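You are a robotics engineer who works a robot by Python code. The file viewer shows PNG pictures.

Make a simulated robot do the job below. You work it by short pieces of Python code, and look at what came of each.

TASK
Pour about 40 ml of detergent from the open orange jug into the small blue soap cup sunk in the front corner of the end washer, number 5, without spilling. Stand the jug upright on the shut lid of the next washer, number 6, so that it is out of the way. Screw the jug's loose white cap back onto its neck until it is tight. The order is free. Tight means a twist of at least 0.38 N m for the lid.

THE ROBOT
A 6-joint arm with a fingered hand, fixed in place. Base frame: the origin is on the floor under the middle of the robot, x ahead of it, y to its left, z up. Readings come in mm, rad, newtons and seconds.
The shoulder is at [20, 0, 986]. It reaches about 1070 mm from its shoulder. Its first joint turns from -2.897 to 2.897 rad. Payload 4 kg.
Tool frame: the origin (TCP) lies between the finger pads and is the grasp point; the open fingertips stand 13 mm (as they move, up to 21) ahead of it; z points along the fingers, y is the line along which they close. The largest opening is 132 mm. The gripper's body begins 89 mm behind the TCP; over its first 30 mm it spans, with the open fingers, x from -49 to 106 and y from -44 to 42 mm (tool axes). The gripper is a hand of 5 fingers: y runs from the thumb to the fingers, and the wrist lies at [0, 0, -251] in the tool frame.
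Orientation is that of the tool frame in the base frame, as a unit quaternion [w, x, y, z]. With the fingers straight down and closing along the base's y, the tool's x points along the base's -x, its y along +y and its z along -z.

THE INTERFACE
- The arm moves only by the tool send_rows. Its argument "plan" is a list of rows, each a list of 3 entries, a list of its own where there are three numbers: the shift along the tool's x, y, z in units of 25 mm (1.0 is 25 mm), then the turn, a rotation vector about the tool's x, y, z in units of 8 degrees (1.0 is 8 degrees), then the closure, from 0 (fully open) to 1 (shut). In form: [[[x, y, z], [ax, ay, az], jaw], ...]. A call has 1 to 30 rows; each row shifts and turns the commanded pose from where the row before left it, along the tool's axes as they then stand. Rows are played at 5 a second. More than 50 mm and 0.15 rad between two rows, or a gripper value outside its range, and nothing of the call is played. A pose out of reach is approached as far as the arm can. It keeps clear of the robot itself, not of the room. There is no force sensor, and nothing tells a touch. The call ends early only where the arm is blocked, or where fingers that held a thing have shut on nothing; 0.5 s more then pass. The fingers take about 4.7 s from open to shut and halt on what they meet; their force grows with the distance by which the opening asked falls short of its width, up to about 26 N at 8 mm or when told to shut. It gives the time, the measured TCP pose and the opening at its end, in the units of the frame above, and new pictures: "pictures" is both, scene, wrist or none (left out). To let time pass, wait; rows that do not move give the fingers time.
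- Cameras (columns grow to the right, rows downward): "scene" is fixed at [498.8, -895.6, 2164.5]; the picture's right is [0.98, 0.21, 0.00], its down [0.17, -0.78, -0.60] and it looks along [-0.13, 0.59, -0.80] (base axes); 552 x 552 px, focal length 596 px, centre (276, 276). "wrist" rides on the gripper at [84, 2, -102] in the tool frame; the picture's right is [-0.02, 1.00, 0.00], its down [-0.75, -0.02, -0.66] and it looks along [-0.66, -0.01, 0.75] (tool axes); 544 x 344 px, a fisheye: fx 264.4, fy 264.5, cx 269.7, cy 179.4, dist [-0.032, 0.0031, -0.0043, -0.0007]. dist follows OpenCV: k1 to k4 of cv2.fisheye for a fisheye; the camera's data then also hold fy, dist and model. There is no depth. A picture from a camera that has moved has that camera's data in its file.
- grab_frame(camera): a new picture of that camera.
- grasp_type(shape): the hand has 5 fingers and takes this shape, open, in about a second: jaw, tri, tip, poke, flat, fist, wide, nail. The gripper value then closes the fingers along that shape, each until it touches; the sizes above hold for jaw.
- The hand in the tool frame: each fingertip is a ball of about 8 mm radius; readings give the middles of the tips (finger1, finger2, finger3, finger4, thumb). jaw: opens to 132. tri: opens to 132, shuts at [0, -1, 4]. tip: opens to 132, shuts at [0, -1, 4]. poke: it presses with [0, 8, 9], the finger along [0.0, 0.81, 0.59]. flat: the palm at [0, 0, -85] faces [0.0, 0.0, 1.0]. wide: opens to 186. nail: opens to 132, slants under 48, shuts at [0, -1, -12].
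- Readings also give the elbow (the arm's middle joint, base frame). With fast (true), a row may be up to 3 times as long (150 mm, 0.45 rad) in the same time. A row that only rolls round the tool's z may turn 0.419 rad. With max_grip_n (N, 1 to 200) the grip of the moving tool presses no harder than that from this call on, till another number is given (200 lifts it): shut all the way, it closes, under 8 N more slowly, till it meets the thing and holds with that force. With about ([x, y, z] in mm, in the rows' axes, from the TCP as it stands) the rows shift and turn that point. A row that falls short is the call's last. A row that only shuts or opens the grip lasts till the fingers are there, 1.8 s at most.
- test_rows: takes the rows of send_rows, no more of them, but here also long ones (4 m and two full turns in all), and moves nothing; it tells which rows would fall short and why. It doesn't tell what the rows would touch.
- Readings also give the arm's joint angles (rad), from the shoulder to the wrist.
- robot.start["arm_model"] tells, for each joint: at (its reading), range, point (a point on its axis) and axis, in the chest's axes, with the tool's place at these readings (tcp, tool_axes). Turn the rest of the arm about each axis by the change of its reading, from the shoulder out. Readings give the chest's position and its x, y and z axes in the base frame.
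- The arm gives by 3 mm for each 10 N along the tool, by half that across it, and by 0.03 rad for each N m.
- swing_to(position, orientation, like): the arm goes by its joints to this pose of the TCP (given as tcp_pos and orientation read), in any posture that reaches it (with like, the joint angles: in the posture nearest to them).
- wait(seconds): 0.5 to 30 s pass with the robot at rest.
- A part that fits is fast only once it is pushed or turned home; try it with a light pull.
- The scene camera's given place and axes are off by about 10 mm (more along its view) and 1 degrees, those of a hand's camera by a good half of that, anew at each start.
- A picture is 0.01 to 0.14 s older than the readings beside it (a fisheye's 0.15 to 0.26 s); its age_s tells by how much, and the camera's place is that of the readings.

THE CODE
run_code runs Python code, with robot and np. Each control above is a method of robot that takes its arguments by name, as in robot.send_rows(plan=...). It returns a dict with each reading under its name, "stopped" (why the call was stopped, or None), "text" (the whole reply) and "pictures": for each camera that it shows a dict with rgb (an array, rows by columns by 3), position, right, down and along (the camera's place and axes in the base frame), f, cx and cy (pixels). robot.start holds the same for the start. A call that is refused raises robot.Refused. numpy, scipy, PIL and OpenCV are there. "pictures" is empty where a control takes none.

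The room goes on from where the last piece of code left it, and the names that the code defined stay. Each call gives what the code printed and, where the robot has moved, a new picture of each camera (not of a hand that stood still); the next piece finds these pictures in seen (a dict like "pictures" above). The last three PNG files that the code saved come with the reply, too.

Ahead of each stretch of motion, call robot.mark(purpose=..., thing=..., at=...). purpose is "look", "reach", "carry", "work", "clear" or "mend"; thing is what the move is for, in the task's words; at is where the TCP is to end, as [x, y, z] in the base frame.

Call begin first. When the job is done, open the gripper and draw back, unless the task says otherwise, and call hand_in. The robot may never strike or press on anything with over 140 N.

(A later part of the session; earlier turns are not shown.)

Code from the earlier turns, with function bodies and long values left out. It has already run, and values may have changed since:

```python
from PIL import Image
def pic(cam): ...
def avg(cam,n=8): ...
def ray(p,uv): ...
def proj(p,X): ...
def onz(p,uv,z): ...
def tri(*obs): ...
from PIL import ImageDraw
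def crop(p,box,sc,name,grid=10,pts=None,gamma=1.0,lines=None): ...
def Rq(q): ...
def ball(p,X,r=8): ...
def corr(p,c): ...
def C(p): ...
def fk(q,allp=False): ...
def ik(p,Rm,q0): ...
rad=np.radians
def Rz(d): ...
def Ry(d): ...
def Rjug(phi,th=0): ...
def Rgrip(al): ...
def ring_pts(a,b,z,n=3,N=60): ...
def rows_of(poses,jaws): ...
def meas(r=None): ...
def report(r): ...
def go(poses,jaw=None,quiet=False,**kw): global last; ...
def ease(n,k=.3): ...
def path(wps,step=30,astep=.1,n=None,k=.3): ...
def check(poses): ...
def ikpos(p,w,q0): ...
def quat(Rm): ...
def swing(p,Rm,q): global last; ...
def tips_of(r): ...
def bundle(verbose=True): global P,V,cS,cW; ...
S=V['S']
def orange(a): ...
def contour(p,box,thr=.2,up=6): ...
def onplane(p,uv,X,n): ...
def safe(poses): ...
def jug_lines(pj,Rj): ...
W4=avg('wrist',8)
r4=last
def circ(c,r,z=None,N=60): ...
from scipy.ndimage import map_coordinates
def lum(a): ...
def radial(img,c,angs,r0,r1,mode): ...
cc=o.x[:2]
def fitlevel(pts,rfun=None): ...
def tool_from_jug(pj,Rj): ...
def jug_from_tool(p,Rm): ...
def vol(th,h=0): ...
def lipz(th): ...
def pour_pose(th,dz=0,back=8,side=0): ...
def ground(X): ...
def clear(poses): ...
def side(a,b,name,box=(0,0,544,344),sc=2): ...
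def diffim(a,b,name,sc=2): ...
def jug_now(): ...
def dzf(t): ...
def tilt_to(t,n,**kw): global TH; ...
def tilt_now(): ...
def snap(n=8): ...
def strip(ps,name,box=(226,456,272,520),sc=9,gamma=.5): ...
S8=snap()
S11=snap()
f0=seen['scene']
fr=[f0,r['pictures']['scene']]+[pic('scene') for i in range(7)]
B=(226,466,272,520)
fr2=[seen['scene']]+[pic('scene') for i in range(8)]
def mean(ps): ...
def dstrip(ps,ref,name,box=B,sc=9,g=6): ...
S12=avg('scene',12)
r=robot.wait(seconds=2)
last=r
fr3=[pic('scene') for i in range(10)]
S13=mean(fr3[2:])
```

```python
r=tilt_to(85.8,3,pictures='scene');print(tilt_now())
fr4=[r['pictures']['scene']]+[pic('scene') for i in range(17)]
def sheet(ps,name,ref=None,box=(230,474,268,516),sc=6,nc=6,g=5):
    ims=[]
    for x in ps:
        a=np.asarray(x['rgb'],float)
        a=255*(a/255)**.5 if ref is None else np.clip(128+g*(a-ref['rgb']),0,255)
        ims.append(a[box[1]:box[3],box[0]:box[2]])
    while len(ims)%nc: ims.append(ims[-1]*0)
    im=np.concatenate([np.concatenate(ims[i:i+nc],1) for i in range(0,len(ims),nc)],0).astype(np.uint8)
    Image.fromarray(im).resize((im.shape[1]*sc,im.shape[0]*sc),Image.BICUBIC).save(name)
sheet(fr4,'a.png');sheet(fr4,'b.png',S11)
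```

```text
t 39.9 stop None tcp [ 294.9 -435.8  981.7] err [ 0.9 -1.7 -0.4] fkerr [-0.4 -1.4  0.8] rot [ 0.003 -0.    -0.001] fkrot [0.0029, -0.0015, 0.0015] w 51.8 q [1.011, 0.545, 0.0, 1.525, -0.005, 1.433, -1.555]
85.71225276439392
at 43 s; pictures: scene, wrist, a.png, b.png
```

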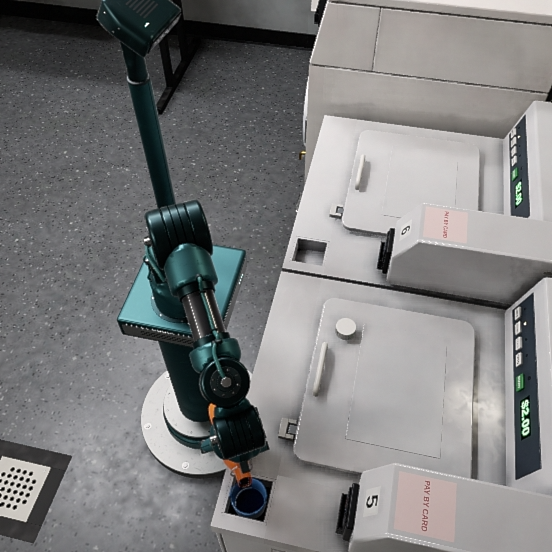

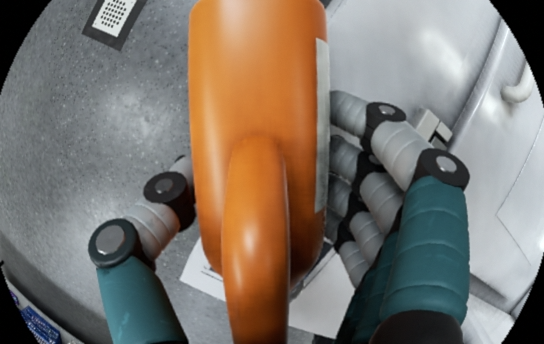

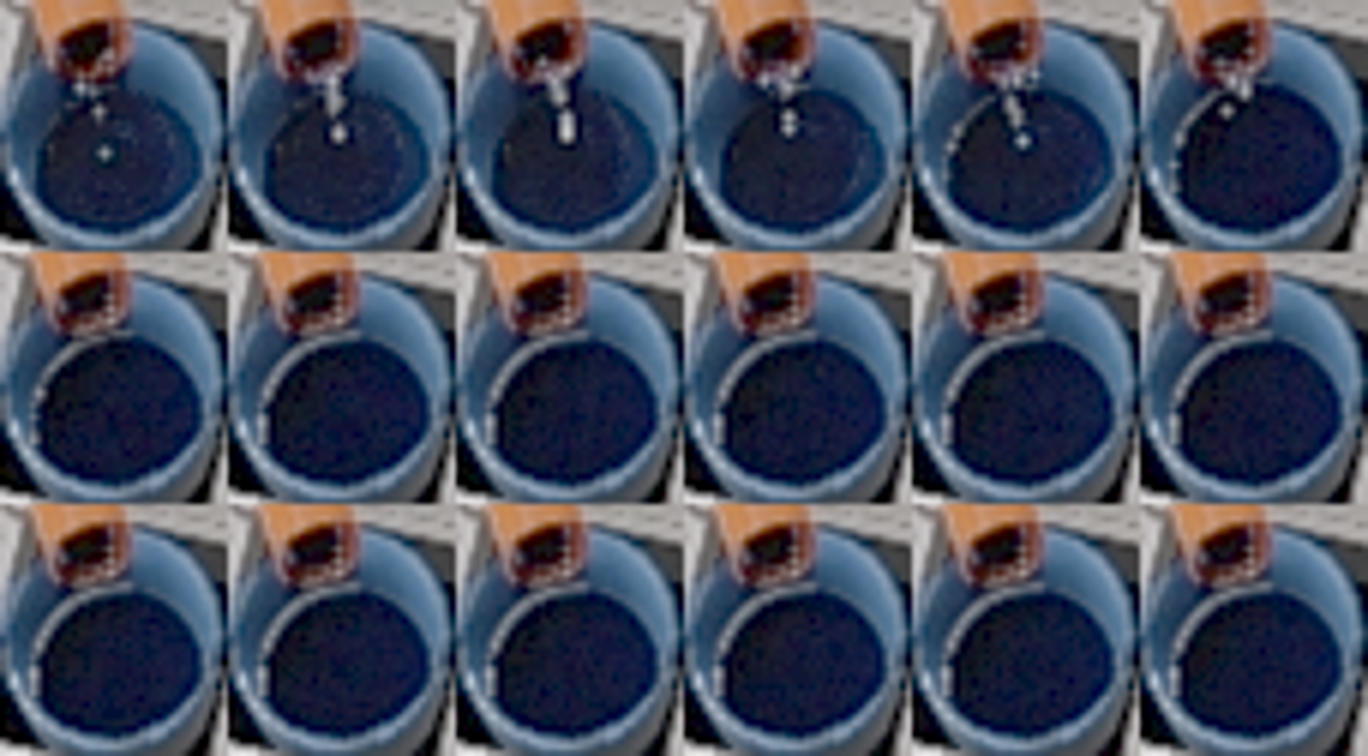

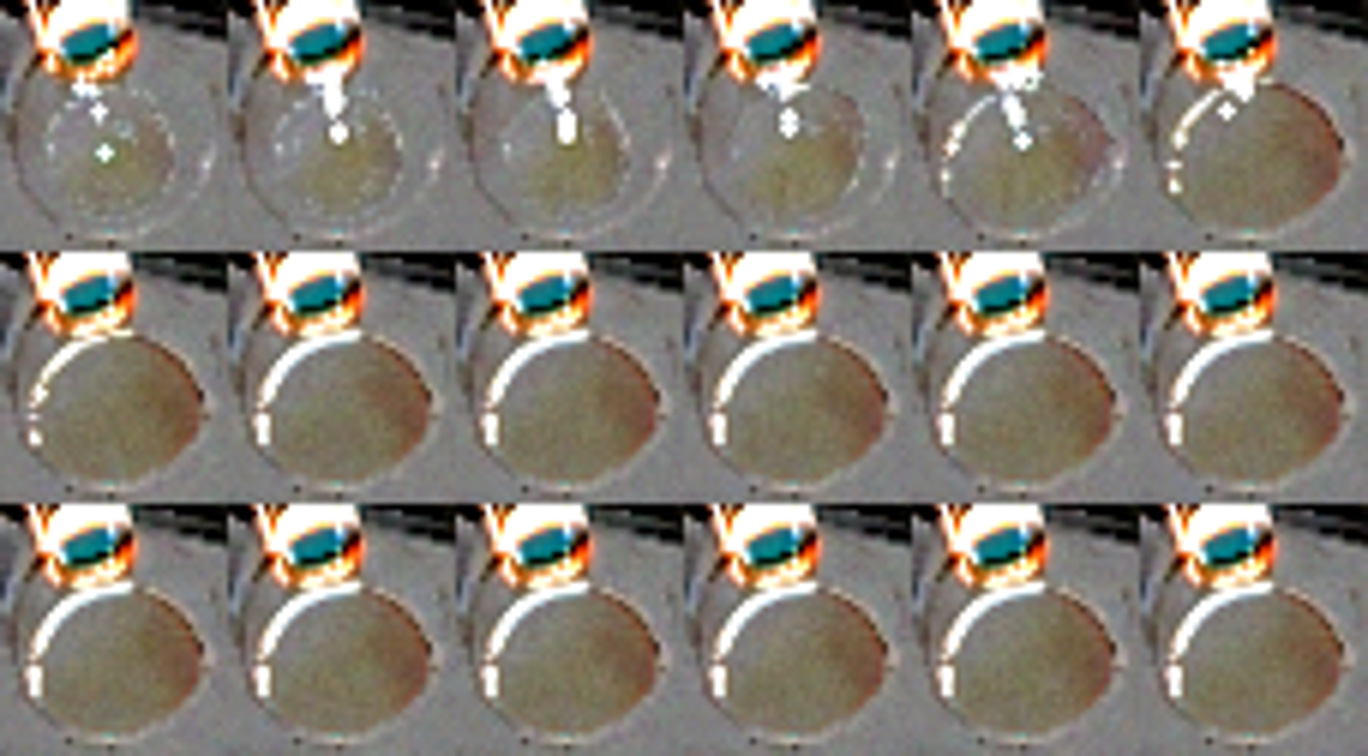

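```python
S14=mean(fr4[9:]+[pic('scene') for i in range(10)])
ZF,RF,RT=868.,29.8,34.3
rcup=lambda z:RF+(RT-RF)*(z-ZF)/(918.5-ZF)
def ml(z):
    r=rcup(z);return np.pi*(z-ZF)*(r*r+r*RF+RF*RF)/3000
def unwrap(p,zs=np.arange(900,850,-.25),az=np.arange(20,206,.5)):
    A,Z=np.meshgrid(rad(az),zs);X=np.c_[(cc[0]+rcup(Z)*np.cos(A)).ravel(),(cc[1]+rcup(Z)*np.sin(A)).ravel(),Z.ravel()]
    uv=proj(S,X);return np.stack([map_coordinates(np.asarray(p['rgb'],float)[...,c],[uv[:,1],uv[:,0]],order=3).reshape(Z.shape) for c in range(3)],-1)
def show_unwrap(ps,name):
    ims=[]
    for p in ps:
        a=Image.fromarray((255*(np.clip(unwrap(p),0,255)/255)**.5).astype(np.uint8)).resize((1116,400),Image.BICUBIC);d=ImageDraw.Draw(a)
        for z in range(855,900,5):
            y=(900-z)*8;d.text((0,y-5),str(z),fill=(255,0,0))
            for x in range(60,1116,60): d.line([(x,y),(x+3,y)],fill=(255,0,0))
        for az in range(30,200,10): d.text(((az-20)*6-6,0),str(az),fill=(255,0,0))
        ims.append(np.array(a))
    Image.fromarray(np.concatenate(ims,0)).save(name)
show_unwrap([S11,S14],'a.png')
strip([S11,S14],'b.png',box=(228,474,270,518),sc=15)
```

```text
at 43 s; pictures: a.png, b.png
```

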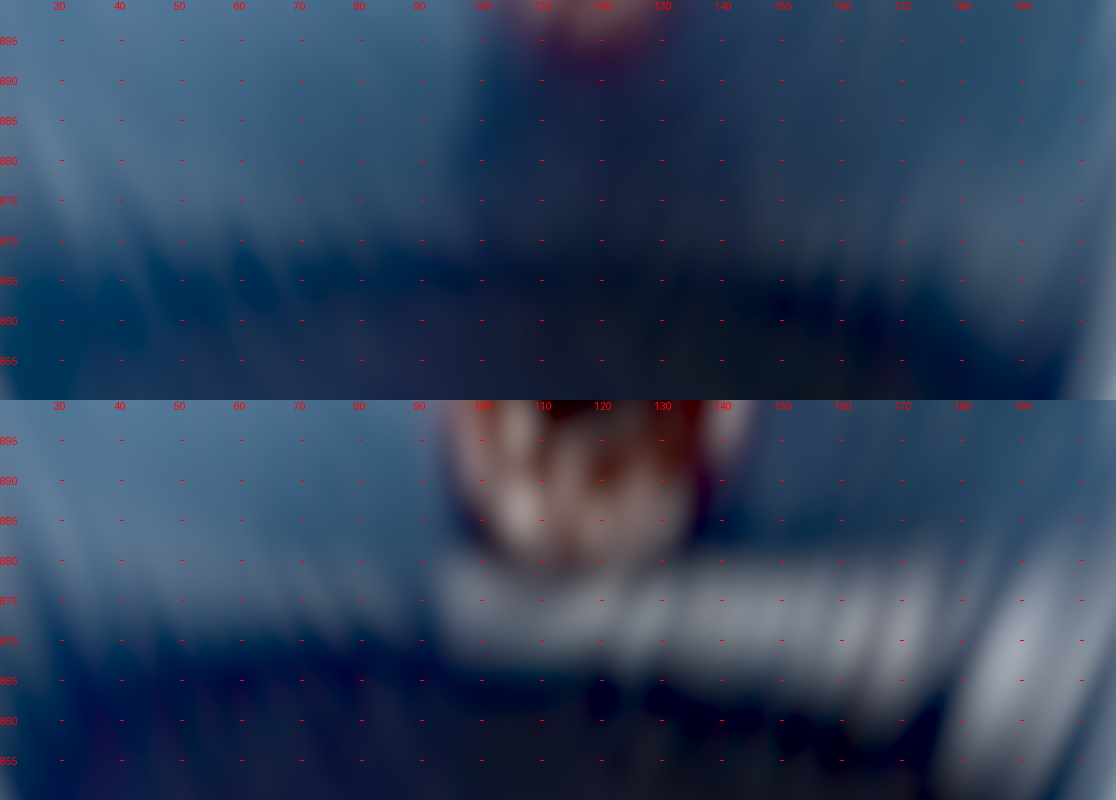

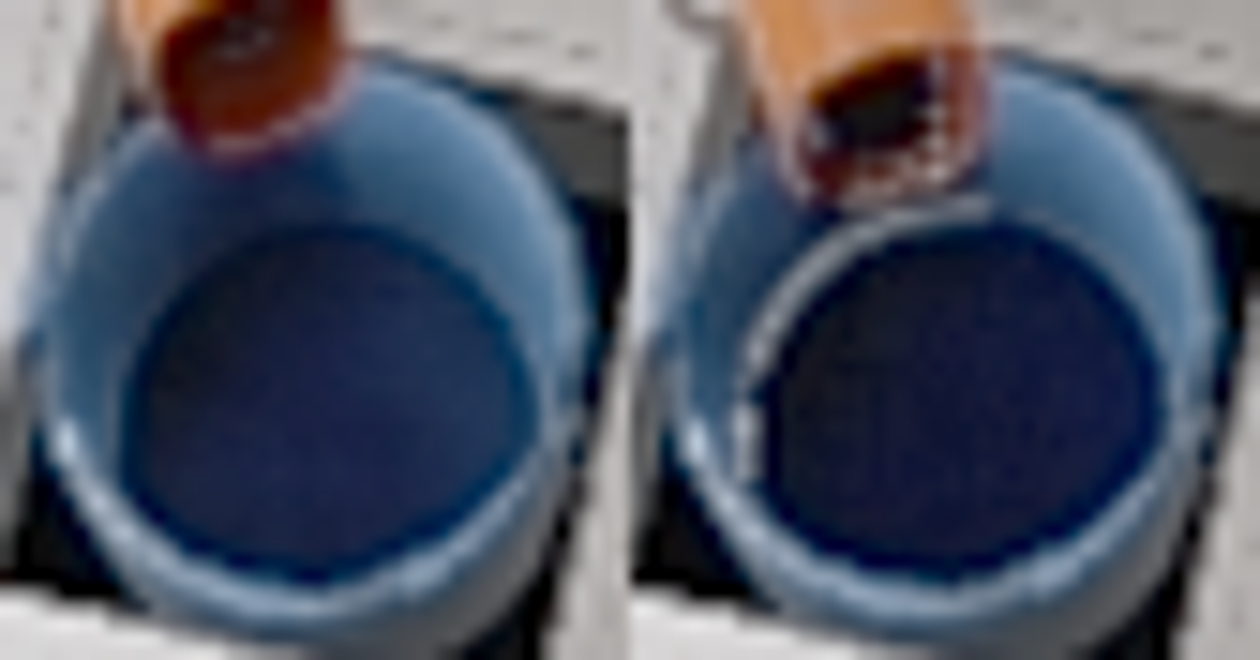

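```python
zs=np.arange(896,852,-1.5)
for az in (np.arange(50,86,.5),np.arange(145,170,.5)):
    print(np.c_[zs,np.concatenate([np.c_[unwrap(p,zs,az).mean(1),lum(unwrap(p,zs,az)).mean(1)] for p in (S11,S13,S14)],1)].round(1))
sheet([mean(fr[:2]),S13,fr4[3],fr4[4],fr4[5],S14],'a.png',S11,sc=12,nc=3,g=7)
W14=avg('wrist',8)
crop(C(W14),(160,200,380,344),6,'b.png',lines=[circ(cc,35.5,918)],grid=20)
```

```text
[[896.   18.7  42.9  72.3  39.   18.9  43.3  72.5  39.3  19.3  43.7  73.1  39.8]
 [894.5  17.4  41.2  69.9  37.3  17.6  41.5  70.2  37.6  18.1  42.   70.9  38.2]
 [893.   16.2  39.5  67.7  35.8  16.5  39.8  68.   36.1  17.2  40.6  68.8  36.8]
 [891.5  15.1  38.   65.6  34.3  15.5  38.3  65.9  34.6  16.4  39.3  66.9  35.6]
 [890.   14.2  36.6  63.7  33.   14.5  36.8  64.   33.2  15.7  38.1  65.2  34.5]
 [888.5  13.4  35.4  62.   31.9  13.7  35.5  62.2  32.   15.2  36.9  63.4  33.5]
 [887.   12.9  34.4  60.5  31.   13.   34.4  60.6  31.   14.8  35.9  61.7  32.5]
 [885.5  12.6  33.7  59.3  30.3  12.6  33.4  59.2  30.1  14.7  35.1  60.2  31.8]
 [884.   12.5  33.   58.3  29.8  12.3  32.7  58.   29.5  15.1  34.7  59.1  31.6]
 [882.5  12.5  32.5  57.3  29.4  12.3  32.1  57.   29.   16.3  34.9  58.6  32. ]
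 [881.   12.7  32.   56.4  29.   12.5  31.7  56.   28.7  18.1  35.5  58.4  32.9]
 [879.5  13.   31.6  55.5  28.8  12.8  31.3  55.2  28.5  19.7  36.   58.   33.6]
 [878.   13.2  31.1  54.4  28.4  13.1  30.9  54.2  28.2  20.2  35.3  56.4  33.2]
 [876.5  13.1  30.2  52.9  27.7  13.1  30.1  52.7  27.6  18.8  32.7  52.7  30.8]
 [875.   12.4  28.6  50.6  26.3  12.5  28.7  50.6  26.4  15.2  27.8  46.8  26.2]
 [873.5  10.9  26.   47.3  23.9  11.2  26.4  47.5  24.3  10.2  21.3  39.3  20. ]
 [872.    8.6  22.6  43.1  20.7   9.1  23.2  43.5  21.3   5.2  14.4  31.4  13.6]
 [870.5   5.8  18.5  38.4  17.    6.6  19.4  38.9  17.8   1.3   8.4  24.4   8.1]
 [869.    3.2  14.6  33.6  13.3   4.1  15.5  34.2  14.2  -0.6   4.2  19.3   4.5]
 [867.5   1.2  11.2  29.6  10.3   2.1  12.2  30.1  11.2  -1.    2.   16.2   2.7]
 [866.   -0.    8.9  26.5   8.3   0.9   9.7  26.9   9.   -0.6   1.1  14.6   2.2]
 [864.5  -0.3   7.6  24.7   7.2   0.4   8.2  24.8   7.7  -0.    1.2  14.1   2.3]
 [863.   -0.1   7.2  23.8   6.9   0.4   7.5  23.5   7.2   0.4   1.6  14.    2.7]
 [861.5   0.5   7.3  23.5   7.1   0.7   7.3  22.9   7.1   0.5   2.1  14.    3. ]
 [860.    1.2   7.7  23.6   7.6   1.2   7.6  22.8   7.4   0.6   2.4  14.1   3.2]
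 [858.5   1.9   8.1  23.9   8.    2.    8.1  23.1   8.    0.6   2.6  14.    3.3]
 [857.    2.4   8.4  24.1   8.4   3.    8.9  23.8   8.8   0.7   2.6  13.9   3.4]
 [855.5   2.7   8.6  24.3   8.6   4.    9.8  24.5   9.8   0.9   2.6  13.8   3.4]
 [854.    2.9   8.7  24.4   8.8   4.8  10.5  25.2  10.5   0.9   2.6  13.7   3.4]
 [852.5   3.    8.7  24.5   8.8   5.2  10.7  25.4  10.7   1.    2.6  13.7   3.4]]
[[896.    6.6  17.4  34.8  16.2   6.2  16.4  33.3  15.3   6.8  15.9  32.6  15.1]
 [894.5   6.4  16.9  34.1  15.8   6.2  16.   32.7  15.    6.5  15.5  32.   14.7]
 [893.    6.3  16.5  33.4  15.4   6.1  15.6  32.   14.6   6.2  15.2  31.4  14.3]
 [891.5   6.1  16.   32.7  15.    5.9  15.1  31.3  14.2   5.8  14.7  30.6  13.9]
 [890.    5.9  15.6  32.   14.6   5.6  14.6  30.5  13.7   5.3  14.   29.6  13.2]
 [888.5   5.7  15.1  31.3  14.2   5.3  14.1  29.8  13.3   4.4  12.9  28.1  12.1]
 [887.    5.5  14.7  30.7  13.8   5.1  13.6  29.1  12.9   3.3  11.6  26.4  10.8]
 [885.5   5.3  14.3  30.   13.4   5.   13.3  28.5  12.5   2.2  10.2  24.5   9.5]
 [884.    5.2  14.   29.4  13.1   4.9  13.   28.   12.3   1.9   9.7  23.5   8.9]
 [882.5   5.1  13.7  28.9  12.9   4.7  12.6  27.4  11.9   3.5  11.1  24.3  10.3]
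 [881.    5.1  13.5  28.5  12.7   4.5  12.2  26.8  11.6   8.1  15.5  28.3  14.8]
 [879.5   5.2  13.3  28.1  12.6   4.3  11.8  26.2  11.2  16.6  23.8  36.   23. ]
 [878.    5.4  13.3  27.8  12.6   4.2  11.6  25.6  11.   28.4  35.4  47.3  34.7]
 [876.5   5.9  13.4  27.6  12.8   4.5  11.6  25.2  11.1  41.8  48.6  60.1  47.9]
 [875.    6.4  13.7  27.4  13.    5.3  12.2  25.3  11.6  53.9  60.5  71.7  59.8]
 [873.5   6.8  13.8  27.1  13.2   6.7  13.3  25.8  12.8  61.8  68.1  78.9  67.4]
 [872.    6.8  13.5  26.2  13.    8.2  14.6  26.4  14.   63.5  69.5  80.   68.9]
 [870.5   6.3  12.6  24.5  12.1   9.4  15.3  26.6  14.8  58.9  64.7  74.8  64.1]
 [869.    5.1  10.9  22.   10.4   9.5  15.1  25.5  14.6  49.7  55.2  64.9  54.7]
 [867.5   3.5   8.5  18.8   8.2   8.4  13.4  23.1  13.   38.1  43.3  52.4  42.8]
 [866.    1.9   5.9  15.3   5.8   6.3  10.9  19.8  10.5  26.5  31.1  39.6  30.7]
 [864.5   0.5   3.6  12.1   3.6   4.    8.   16.1   7.7  16.6  20.3  27.9  20.1]
 [863.   -0.2   1.9   9.6   2.2   2.2   5.6  12.9   5.4   9.2  11.7  18.4  11.7]
 [861.5  -0.4   1.    7.9   1.4   1.2   4.1  10.7   4.    4.2   5.8  11.4   6. ]
 [860.   -0.3   0.7   6.9   1.1   1.2   3.6   9.5   3.5   1.4   2.2   7.    2.5]
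 [858.5  -0.    0.9   6.4   1.2   2.    3.9   9.2   3.9   0.1   0.5   4.6   0.9]
 [857.    0.2   1.2   6.    1.4   3.2   4.6   9.4   4.7  -0.2   0.1   3.7   0.4]
 [855.5   0.4   1.4   5.8   1.6   4.3   5.3   9.7   5.5  -0.    0.3   3.6   0.6]
 [854.    0.5   1.6   5.6   1.7   5.    5.8   9.8   6.    0.4   0.7   3.8   1. ]
 [852.5   0.7   1.7   5.4   1.8   5.2   5.8   9.6   6.    0.8   1.2   4.1   1.4]]
at 43 s; pictures: a.png, b.png
```

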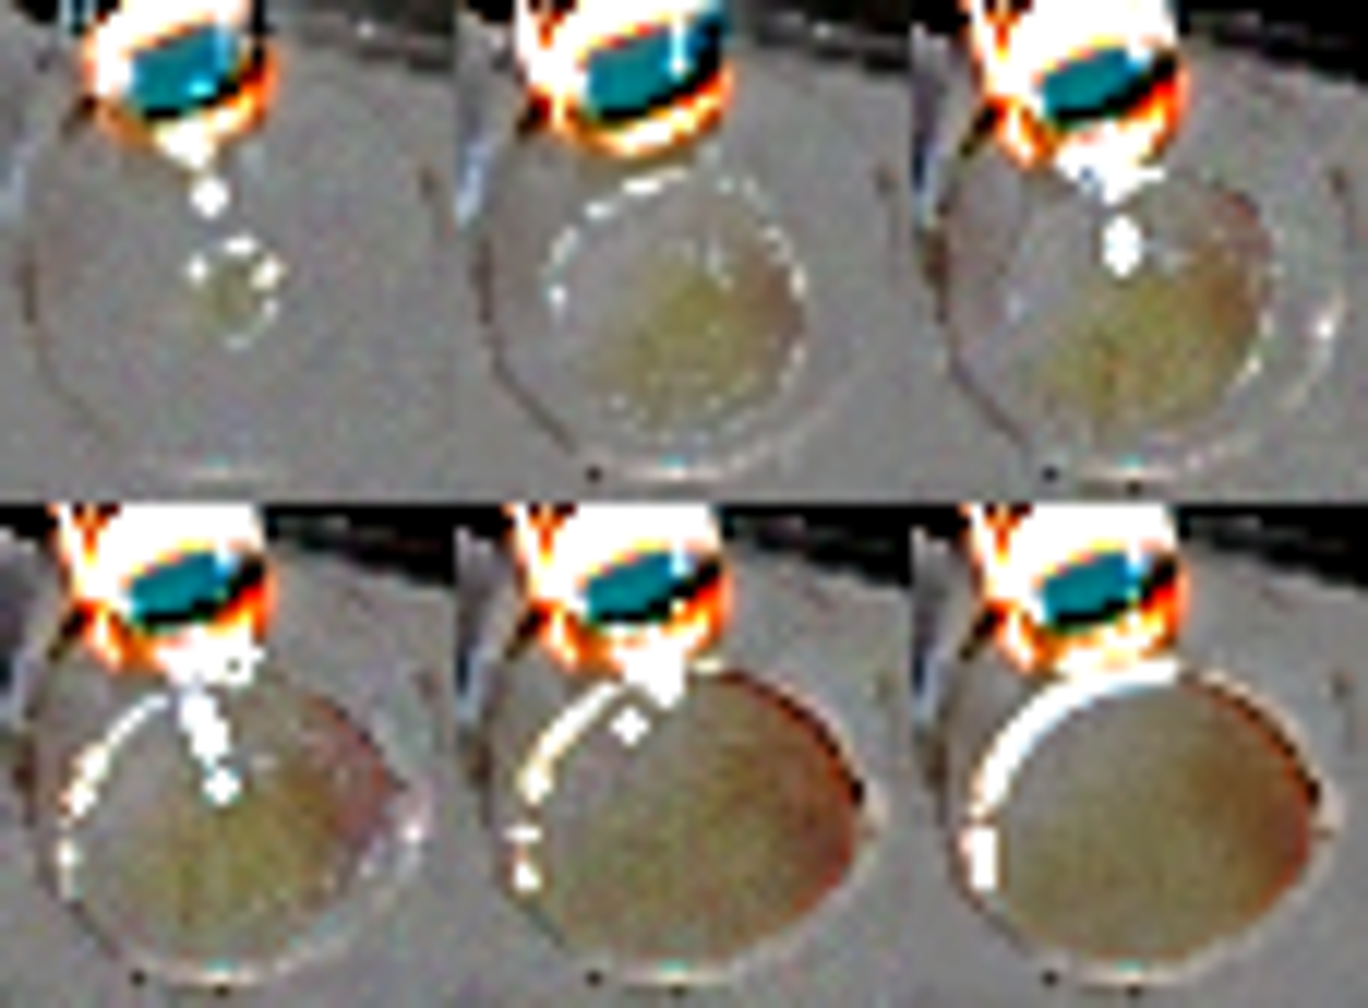

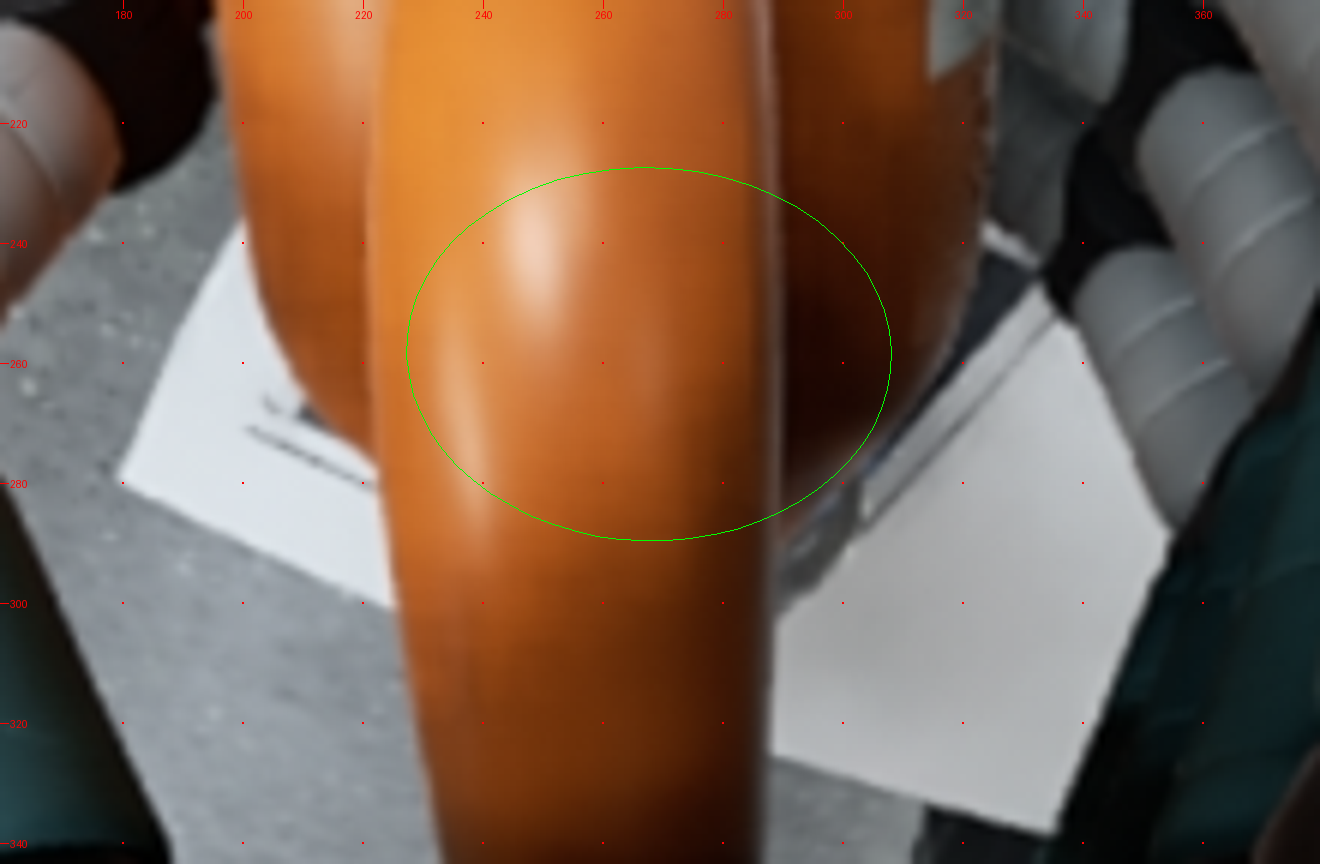

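```python
def levels(p):
    zs=np.arange(895,855,-.1);out=[]
    for a0,a1 in ((145,158),(158,170)):
        y=lum(unwrap(p,zs,np.arange(a0,a1,.5))).mean(1);w=np.clip(y-(y.max()*.6),0,None);out.append((w@zs)/w.sum())
    for a0,a1 in ((45,65),(65,85)):
        y=lum(unwrap(p,zs,np.arange(a0,a1,.5))).mean(1);g=-np.gradient(y);w=np.clip(g-g.max()*.6,0,None);out.append((w@zs)/w.sum())
    return np.round(out,2)
r=tilt_to(86.4,2,pictures='scene');print(tilt_now())
fr5=[r['pictures']['scene']]+[pic('scene') for i in range(17)]
sheet(fr5,'a.png')
S15=mean(fr5[10:]+[pic('scene') for i in range(8)])
for nm,p in (('empty',S11),('f4',fr4[4]),('f5',fr4[5]),('f6',fr4[6]),('f7',fr4[7]),('S14',S14),('S15',S15)): print(nm,levels(p))
for p in fr5[:10]: print(levels(p))
show_unwrap([S14,S15],'b.png')
```

```text
t 43.6 stop None tcp [ 294.6 -435.7  982. ] err [ 0.5 -1.4  0.7] fkerr [ 1.2 -0.3  0.7] rot [-0.001 -0.002 -0.001] fkrot [-0.0, -0.0019, -0.0013] w 51.8 q [1.012, 0.552, 0.0, 1.518, -0.026, 1.443, -1.538]
86.28907791687134
empty [884.67 883.17 871.02 870.36]
f4 [869.77 869.72 872.63 871.72]
f5 [873.98 873.2  874.66 874.12]
f6 [873.88 872.38 874.03 873.77]
f7 [873.   871.55 873.78 873.15]
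S14 [872.97 871.54 873.69 873.08]
S15 [873.75 873.14 876.67 875.25]
[872.95 871.58 873.76 873.24]
[873.81 875.03 875.7  875.01]
[874.07 881.92 876.05 875.81]
[880.68 884.49 876.6  876.24]
[874.35 876.04 876.77 876.62]
[874.85 874.46 877.27 876.68]
[873.75 873.13 876.61 875.09]
[873.75 873.17 876.58 875.13]
[873.78 873.22 876.57 875.34]
[873.68 873.17 876.51 875.16]
at 46 s; pictures: scene, wrist, a.png, b.png
```

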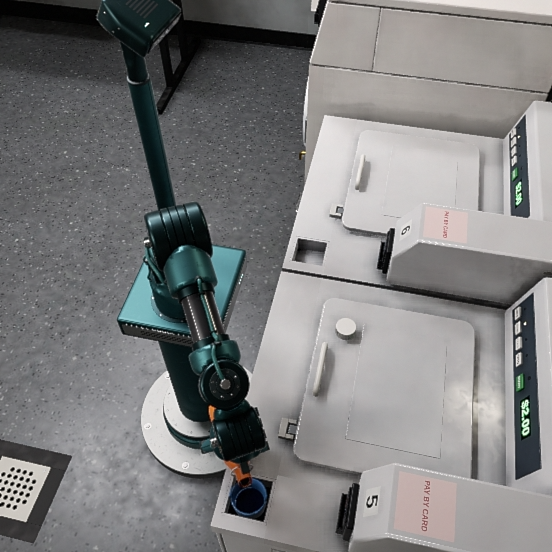

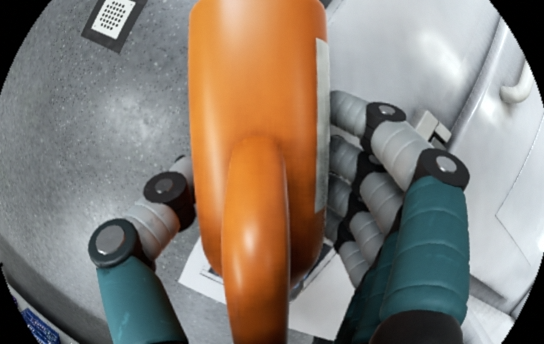

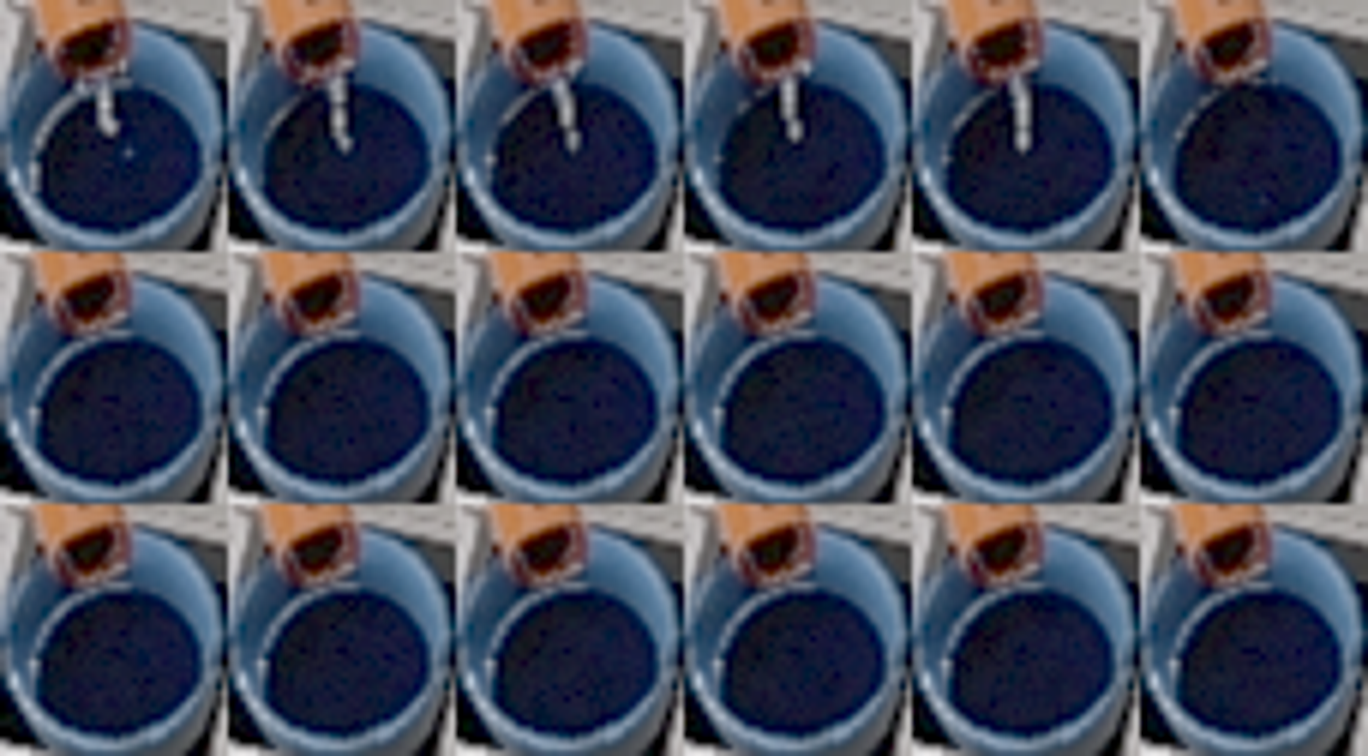

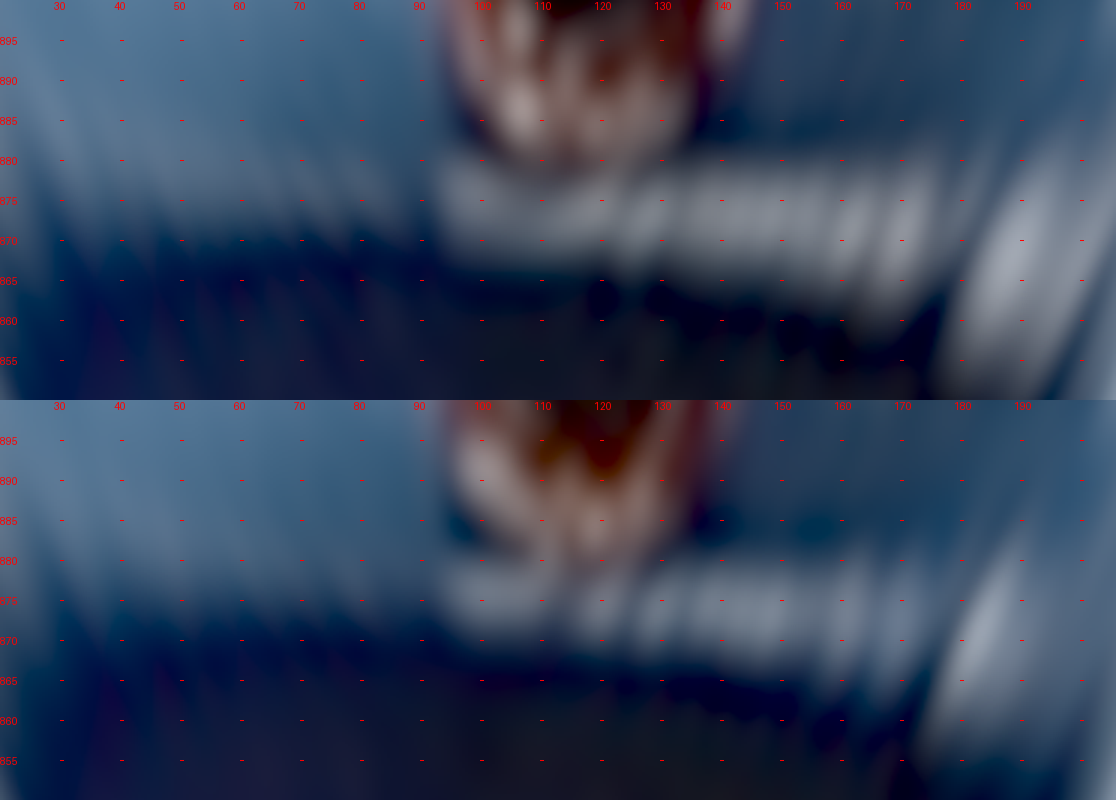

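```python
pw,Rw=meas(r4);Wc=C(W4)
CAMP=Rw.T@(Wc['position']-pw);CAMR=Rw.T@np.c_[Wc['right'],Wc['down'],Wc['along']]
def cam_at(p,Rm,img):
    q=dict(img);q['position']=p+Rm@CAMP;q['right'],q['down'],q['along']=(Rm@CAMR).T;return q
ims=[]
for i,(th,sd,bk) in enumerate(((76,80,8),(76,92,8),(78,85,-10))):
    p,Rm=pour_pose(th,2,bk,sd);clear([(p,Rm)]);c=cam_at(p,Rm,W14);print(c['position'])
    crop(c,(80,180,300,344),4,'abc'[i]+'.png',lines=[circ(cc,35.5,918),circ(cc,31,880),circ(cc,30,868)],grid=20)
```

```text
[ 361. -390.  997.] tilt 76.0 lip [ 409. -473.  991.] gap 13.0 cam [201.]
[ 331.372 -334.978 1106.884]
[ 371. -384.  997.] tilt 76.0 lip [ 419. -467.  991.] gap 13.0 cam [201.]
[ 341.603 -328.708 1106.884]
[ 375. -403.  995.] tilt 78.0 lip [ 423. -486.  985.] gap 13.0 cam [201.]
[ 347.201 -351.239 1106.504]
at 46 s; pictures: a.png, b.png, c.png
```

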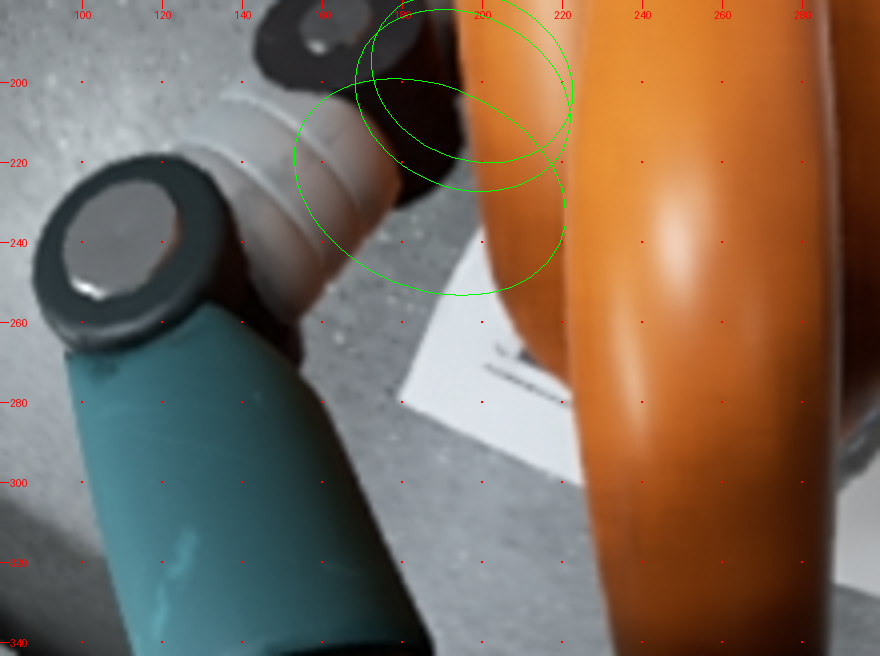

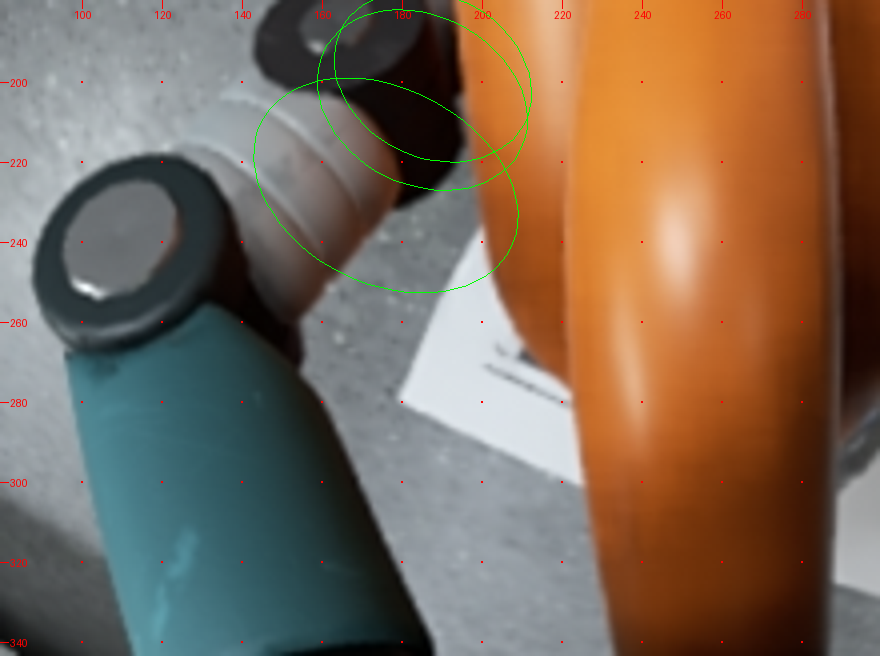

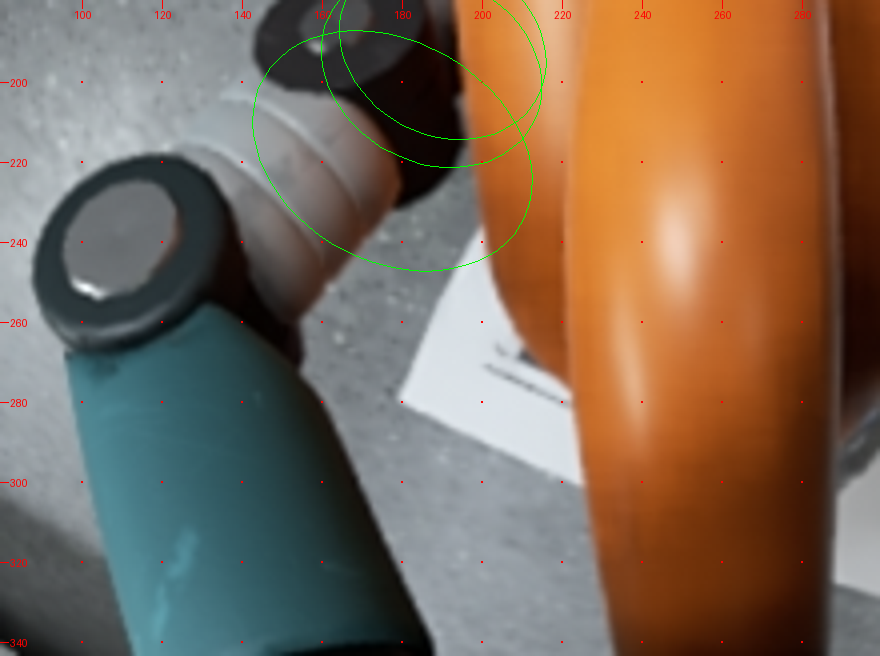

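```python
for i,(th,sd,bk,dz) in enumerate(((64,105,-50,5),(58,110,-20,12),(52,115,0,16))):
    p,Rm=pour_pose(th,dz,bk,sd);clear([(p,Rm)]);c=cam_at(p,Rm,W14);print(c['position'],ik(p,Rm,last['joint angles']))
    crop(c,(60,50,280,214),4,'abc'[i]+'.png',lines=[circ(cc,35.5,918),circ(cc,31,880),circ(cc,30,868)],grid=20)
```

```text
[ 413. -427. 1013.] tilt 64.0 lip [ 461. -510. 1027.] gap 3.0 cam [200.]
[ 372.234 -353.812 1107.56 ] (array([ 0.825,  0.452,  0.   ,  1.55 ,  0.008,  1.122, -1.382]), np.float64(2.6103093955982513e-12))
[ 403. -401. 1025.] tilt 58.0 lip [ 449. -482. 1049.] gap 10.0 cam [201.]
[ 356.955 -319.31  1110.468] (array([ 0.788,  0.336,  0.   ,  1.708,  0.05 ,  0.978, -1.382]), np.float64(3.178885054953949e-13))
[ 398. -384. 1034.] tilt 52.0 lip [ 443. -462. 1067.] gap 14.0 cam [198.]
[ 347.97  -295.079 1108.476] (array([ 0.751,  0.251,  0.   ,  1.826,  0.09 ,  0.844, -1.375]), np.float64(3.4468951194734484e-13))
at 46 s; pictures: a.png, b.png, c.png
```

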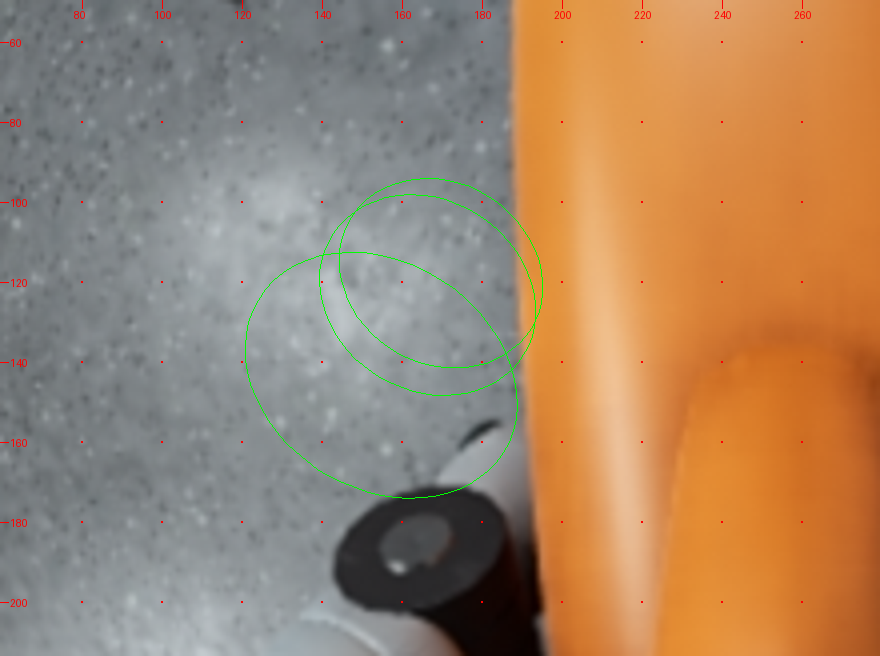

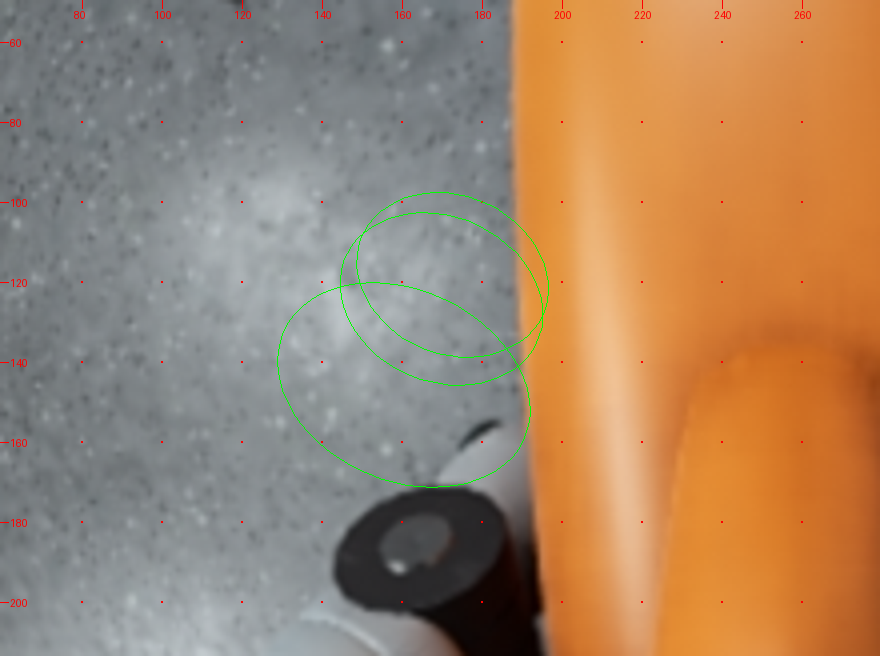

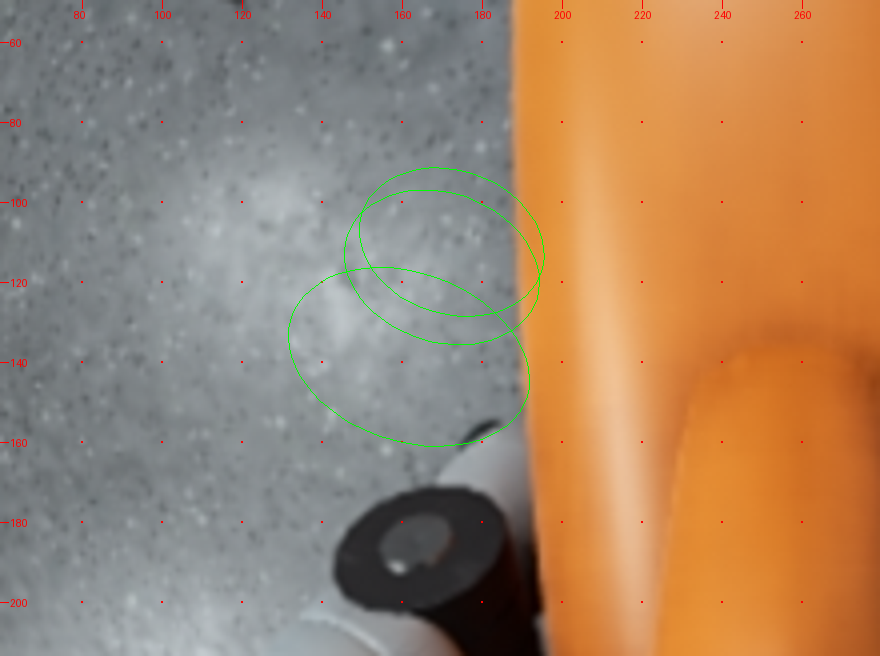

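```python
r=tilt_to(72,7,pictures='scene')
fr6=[r['pictures']['scene']]+[pic('scene') for i in range(17)]
sheet(fr6[:6],'a.png',box=(226,456,272,520),sc=5)
S16=mean(fr6[8:]);print(levels(S16))
show_unwrap([S8,S16],'b.png')
strip([S8,S16],'c.png',sc=13)
```

```text
t 48.1 stop None tcp [ 294.3 -431.6  999.9] err [1.6 0.2 0. ] fkerr [ 0.5 -0.3  0.8] rot [ 0.001  0.001 -0.001] fkrot [-0.0004, 0.0024, -0.0007] w 51.8 q [1.009, 0.393, 0.0, 1.691, -0.005, 1.182, -1.555]
[874.12 874.3  877.25 876.62]
at 56 s; pictures: scene, wrist, a.png, b.png, c.png
```

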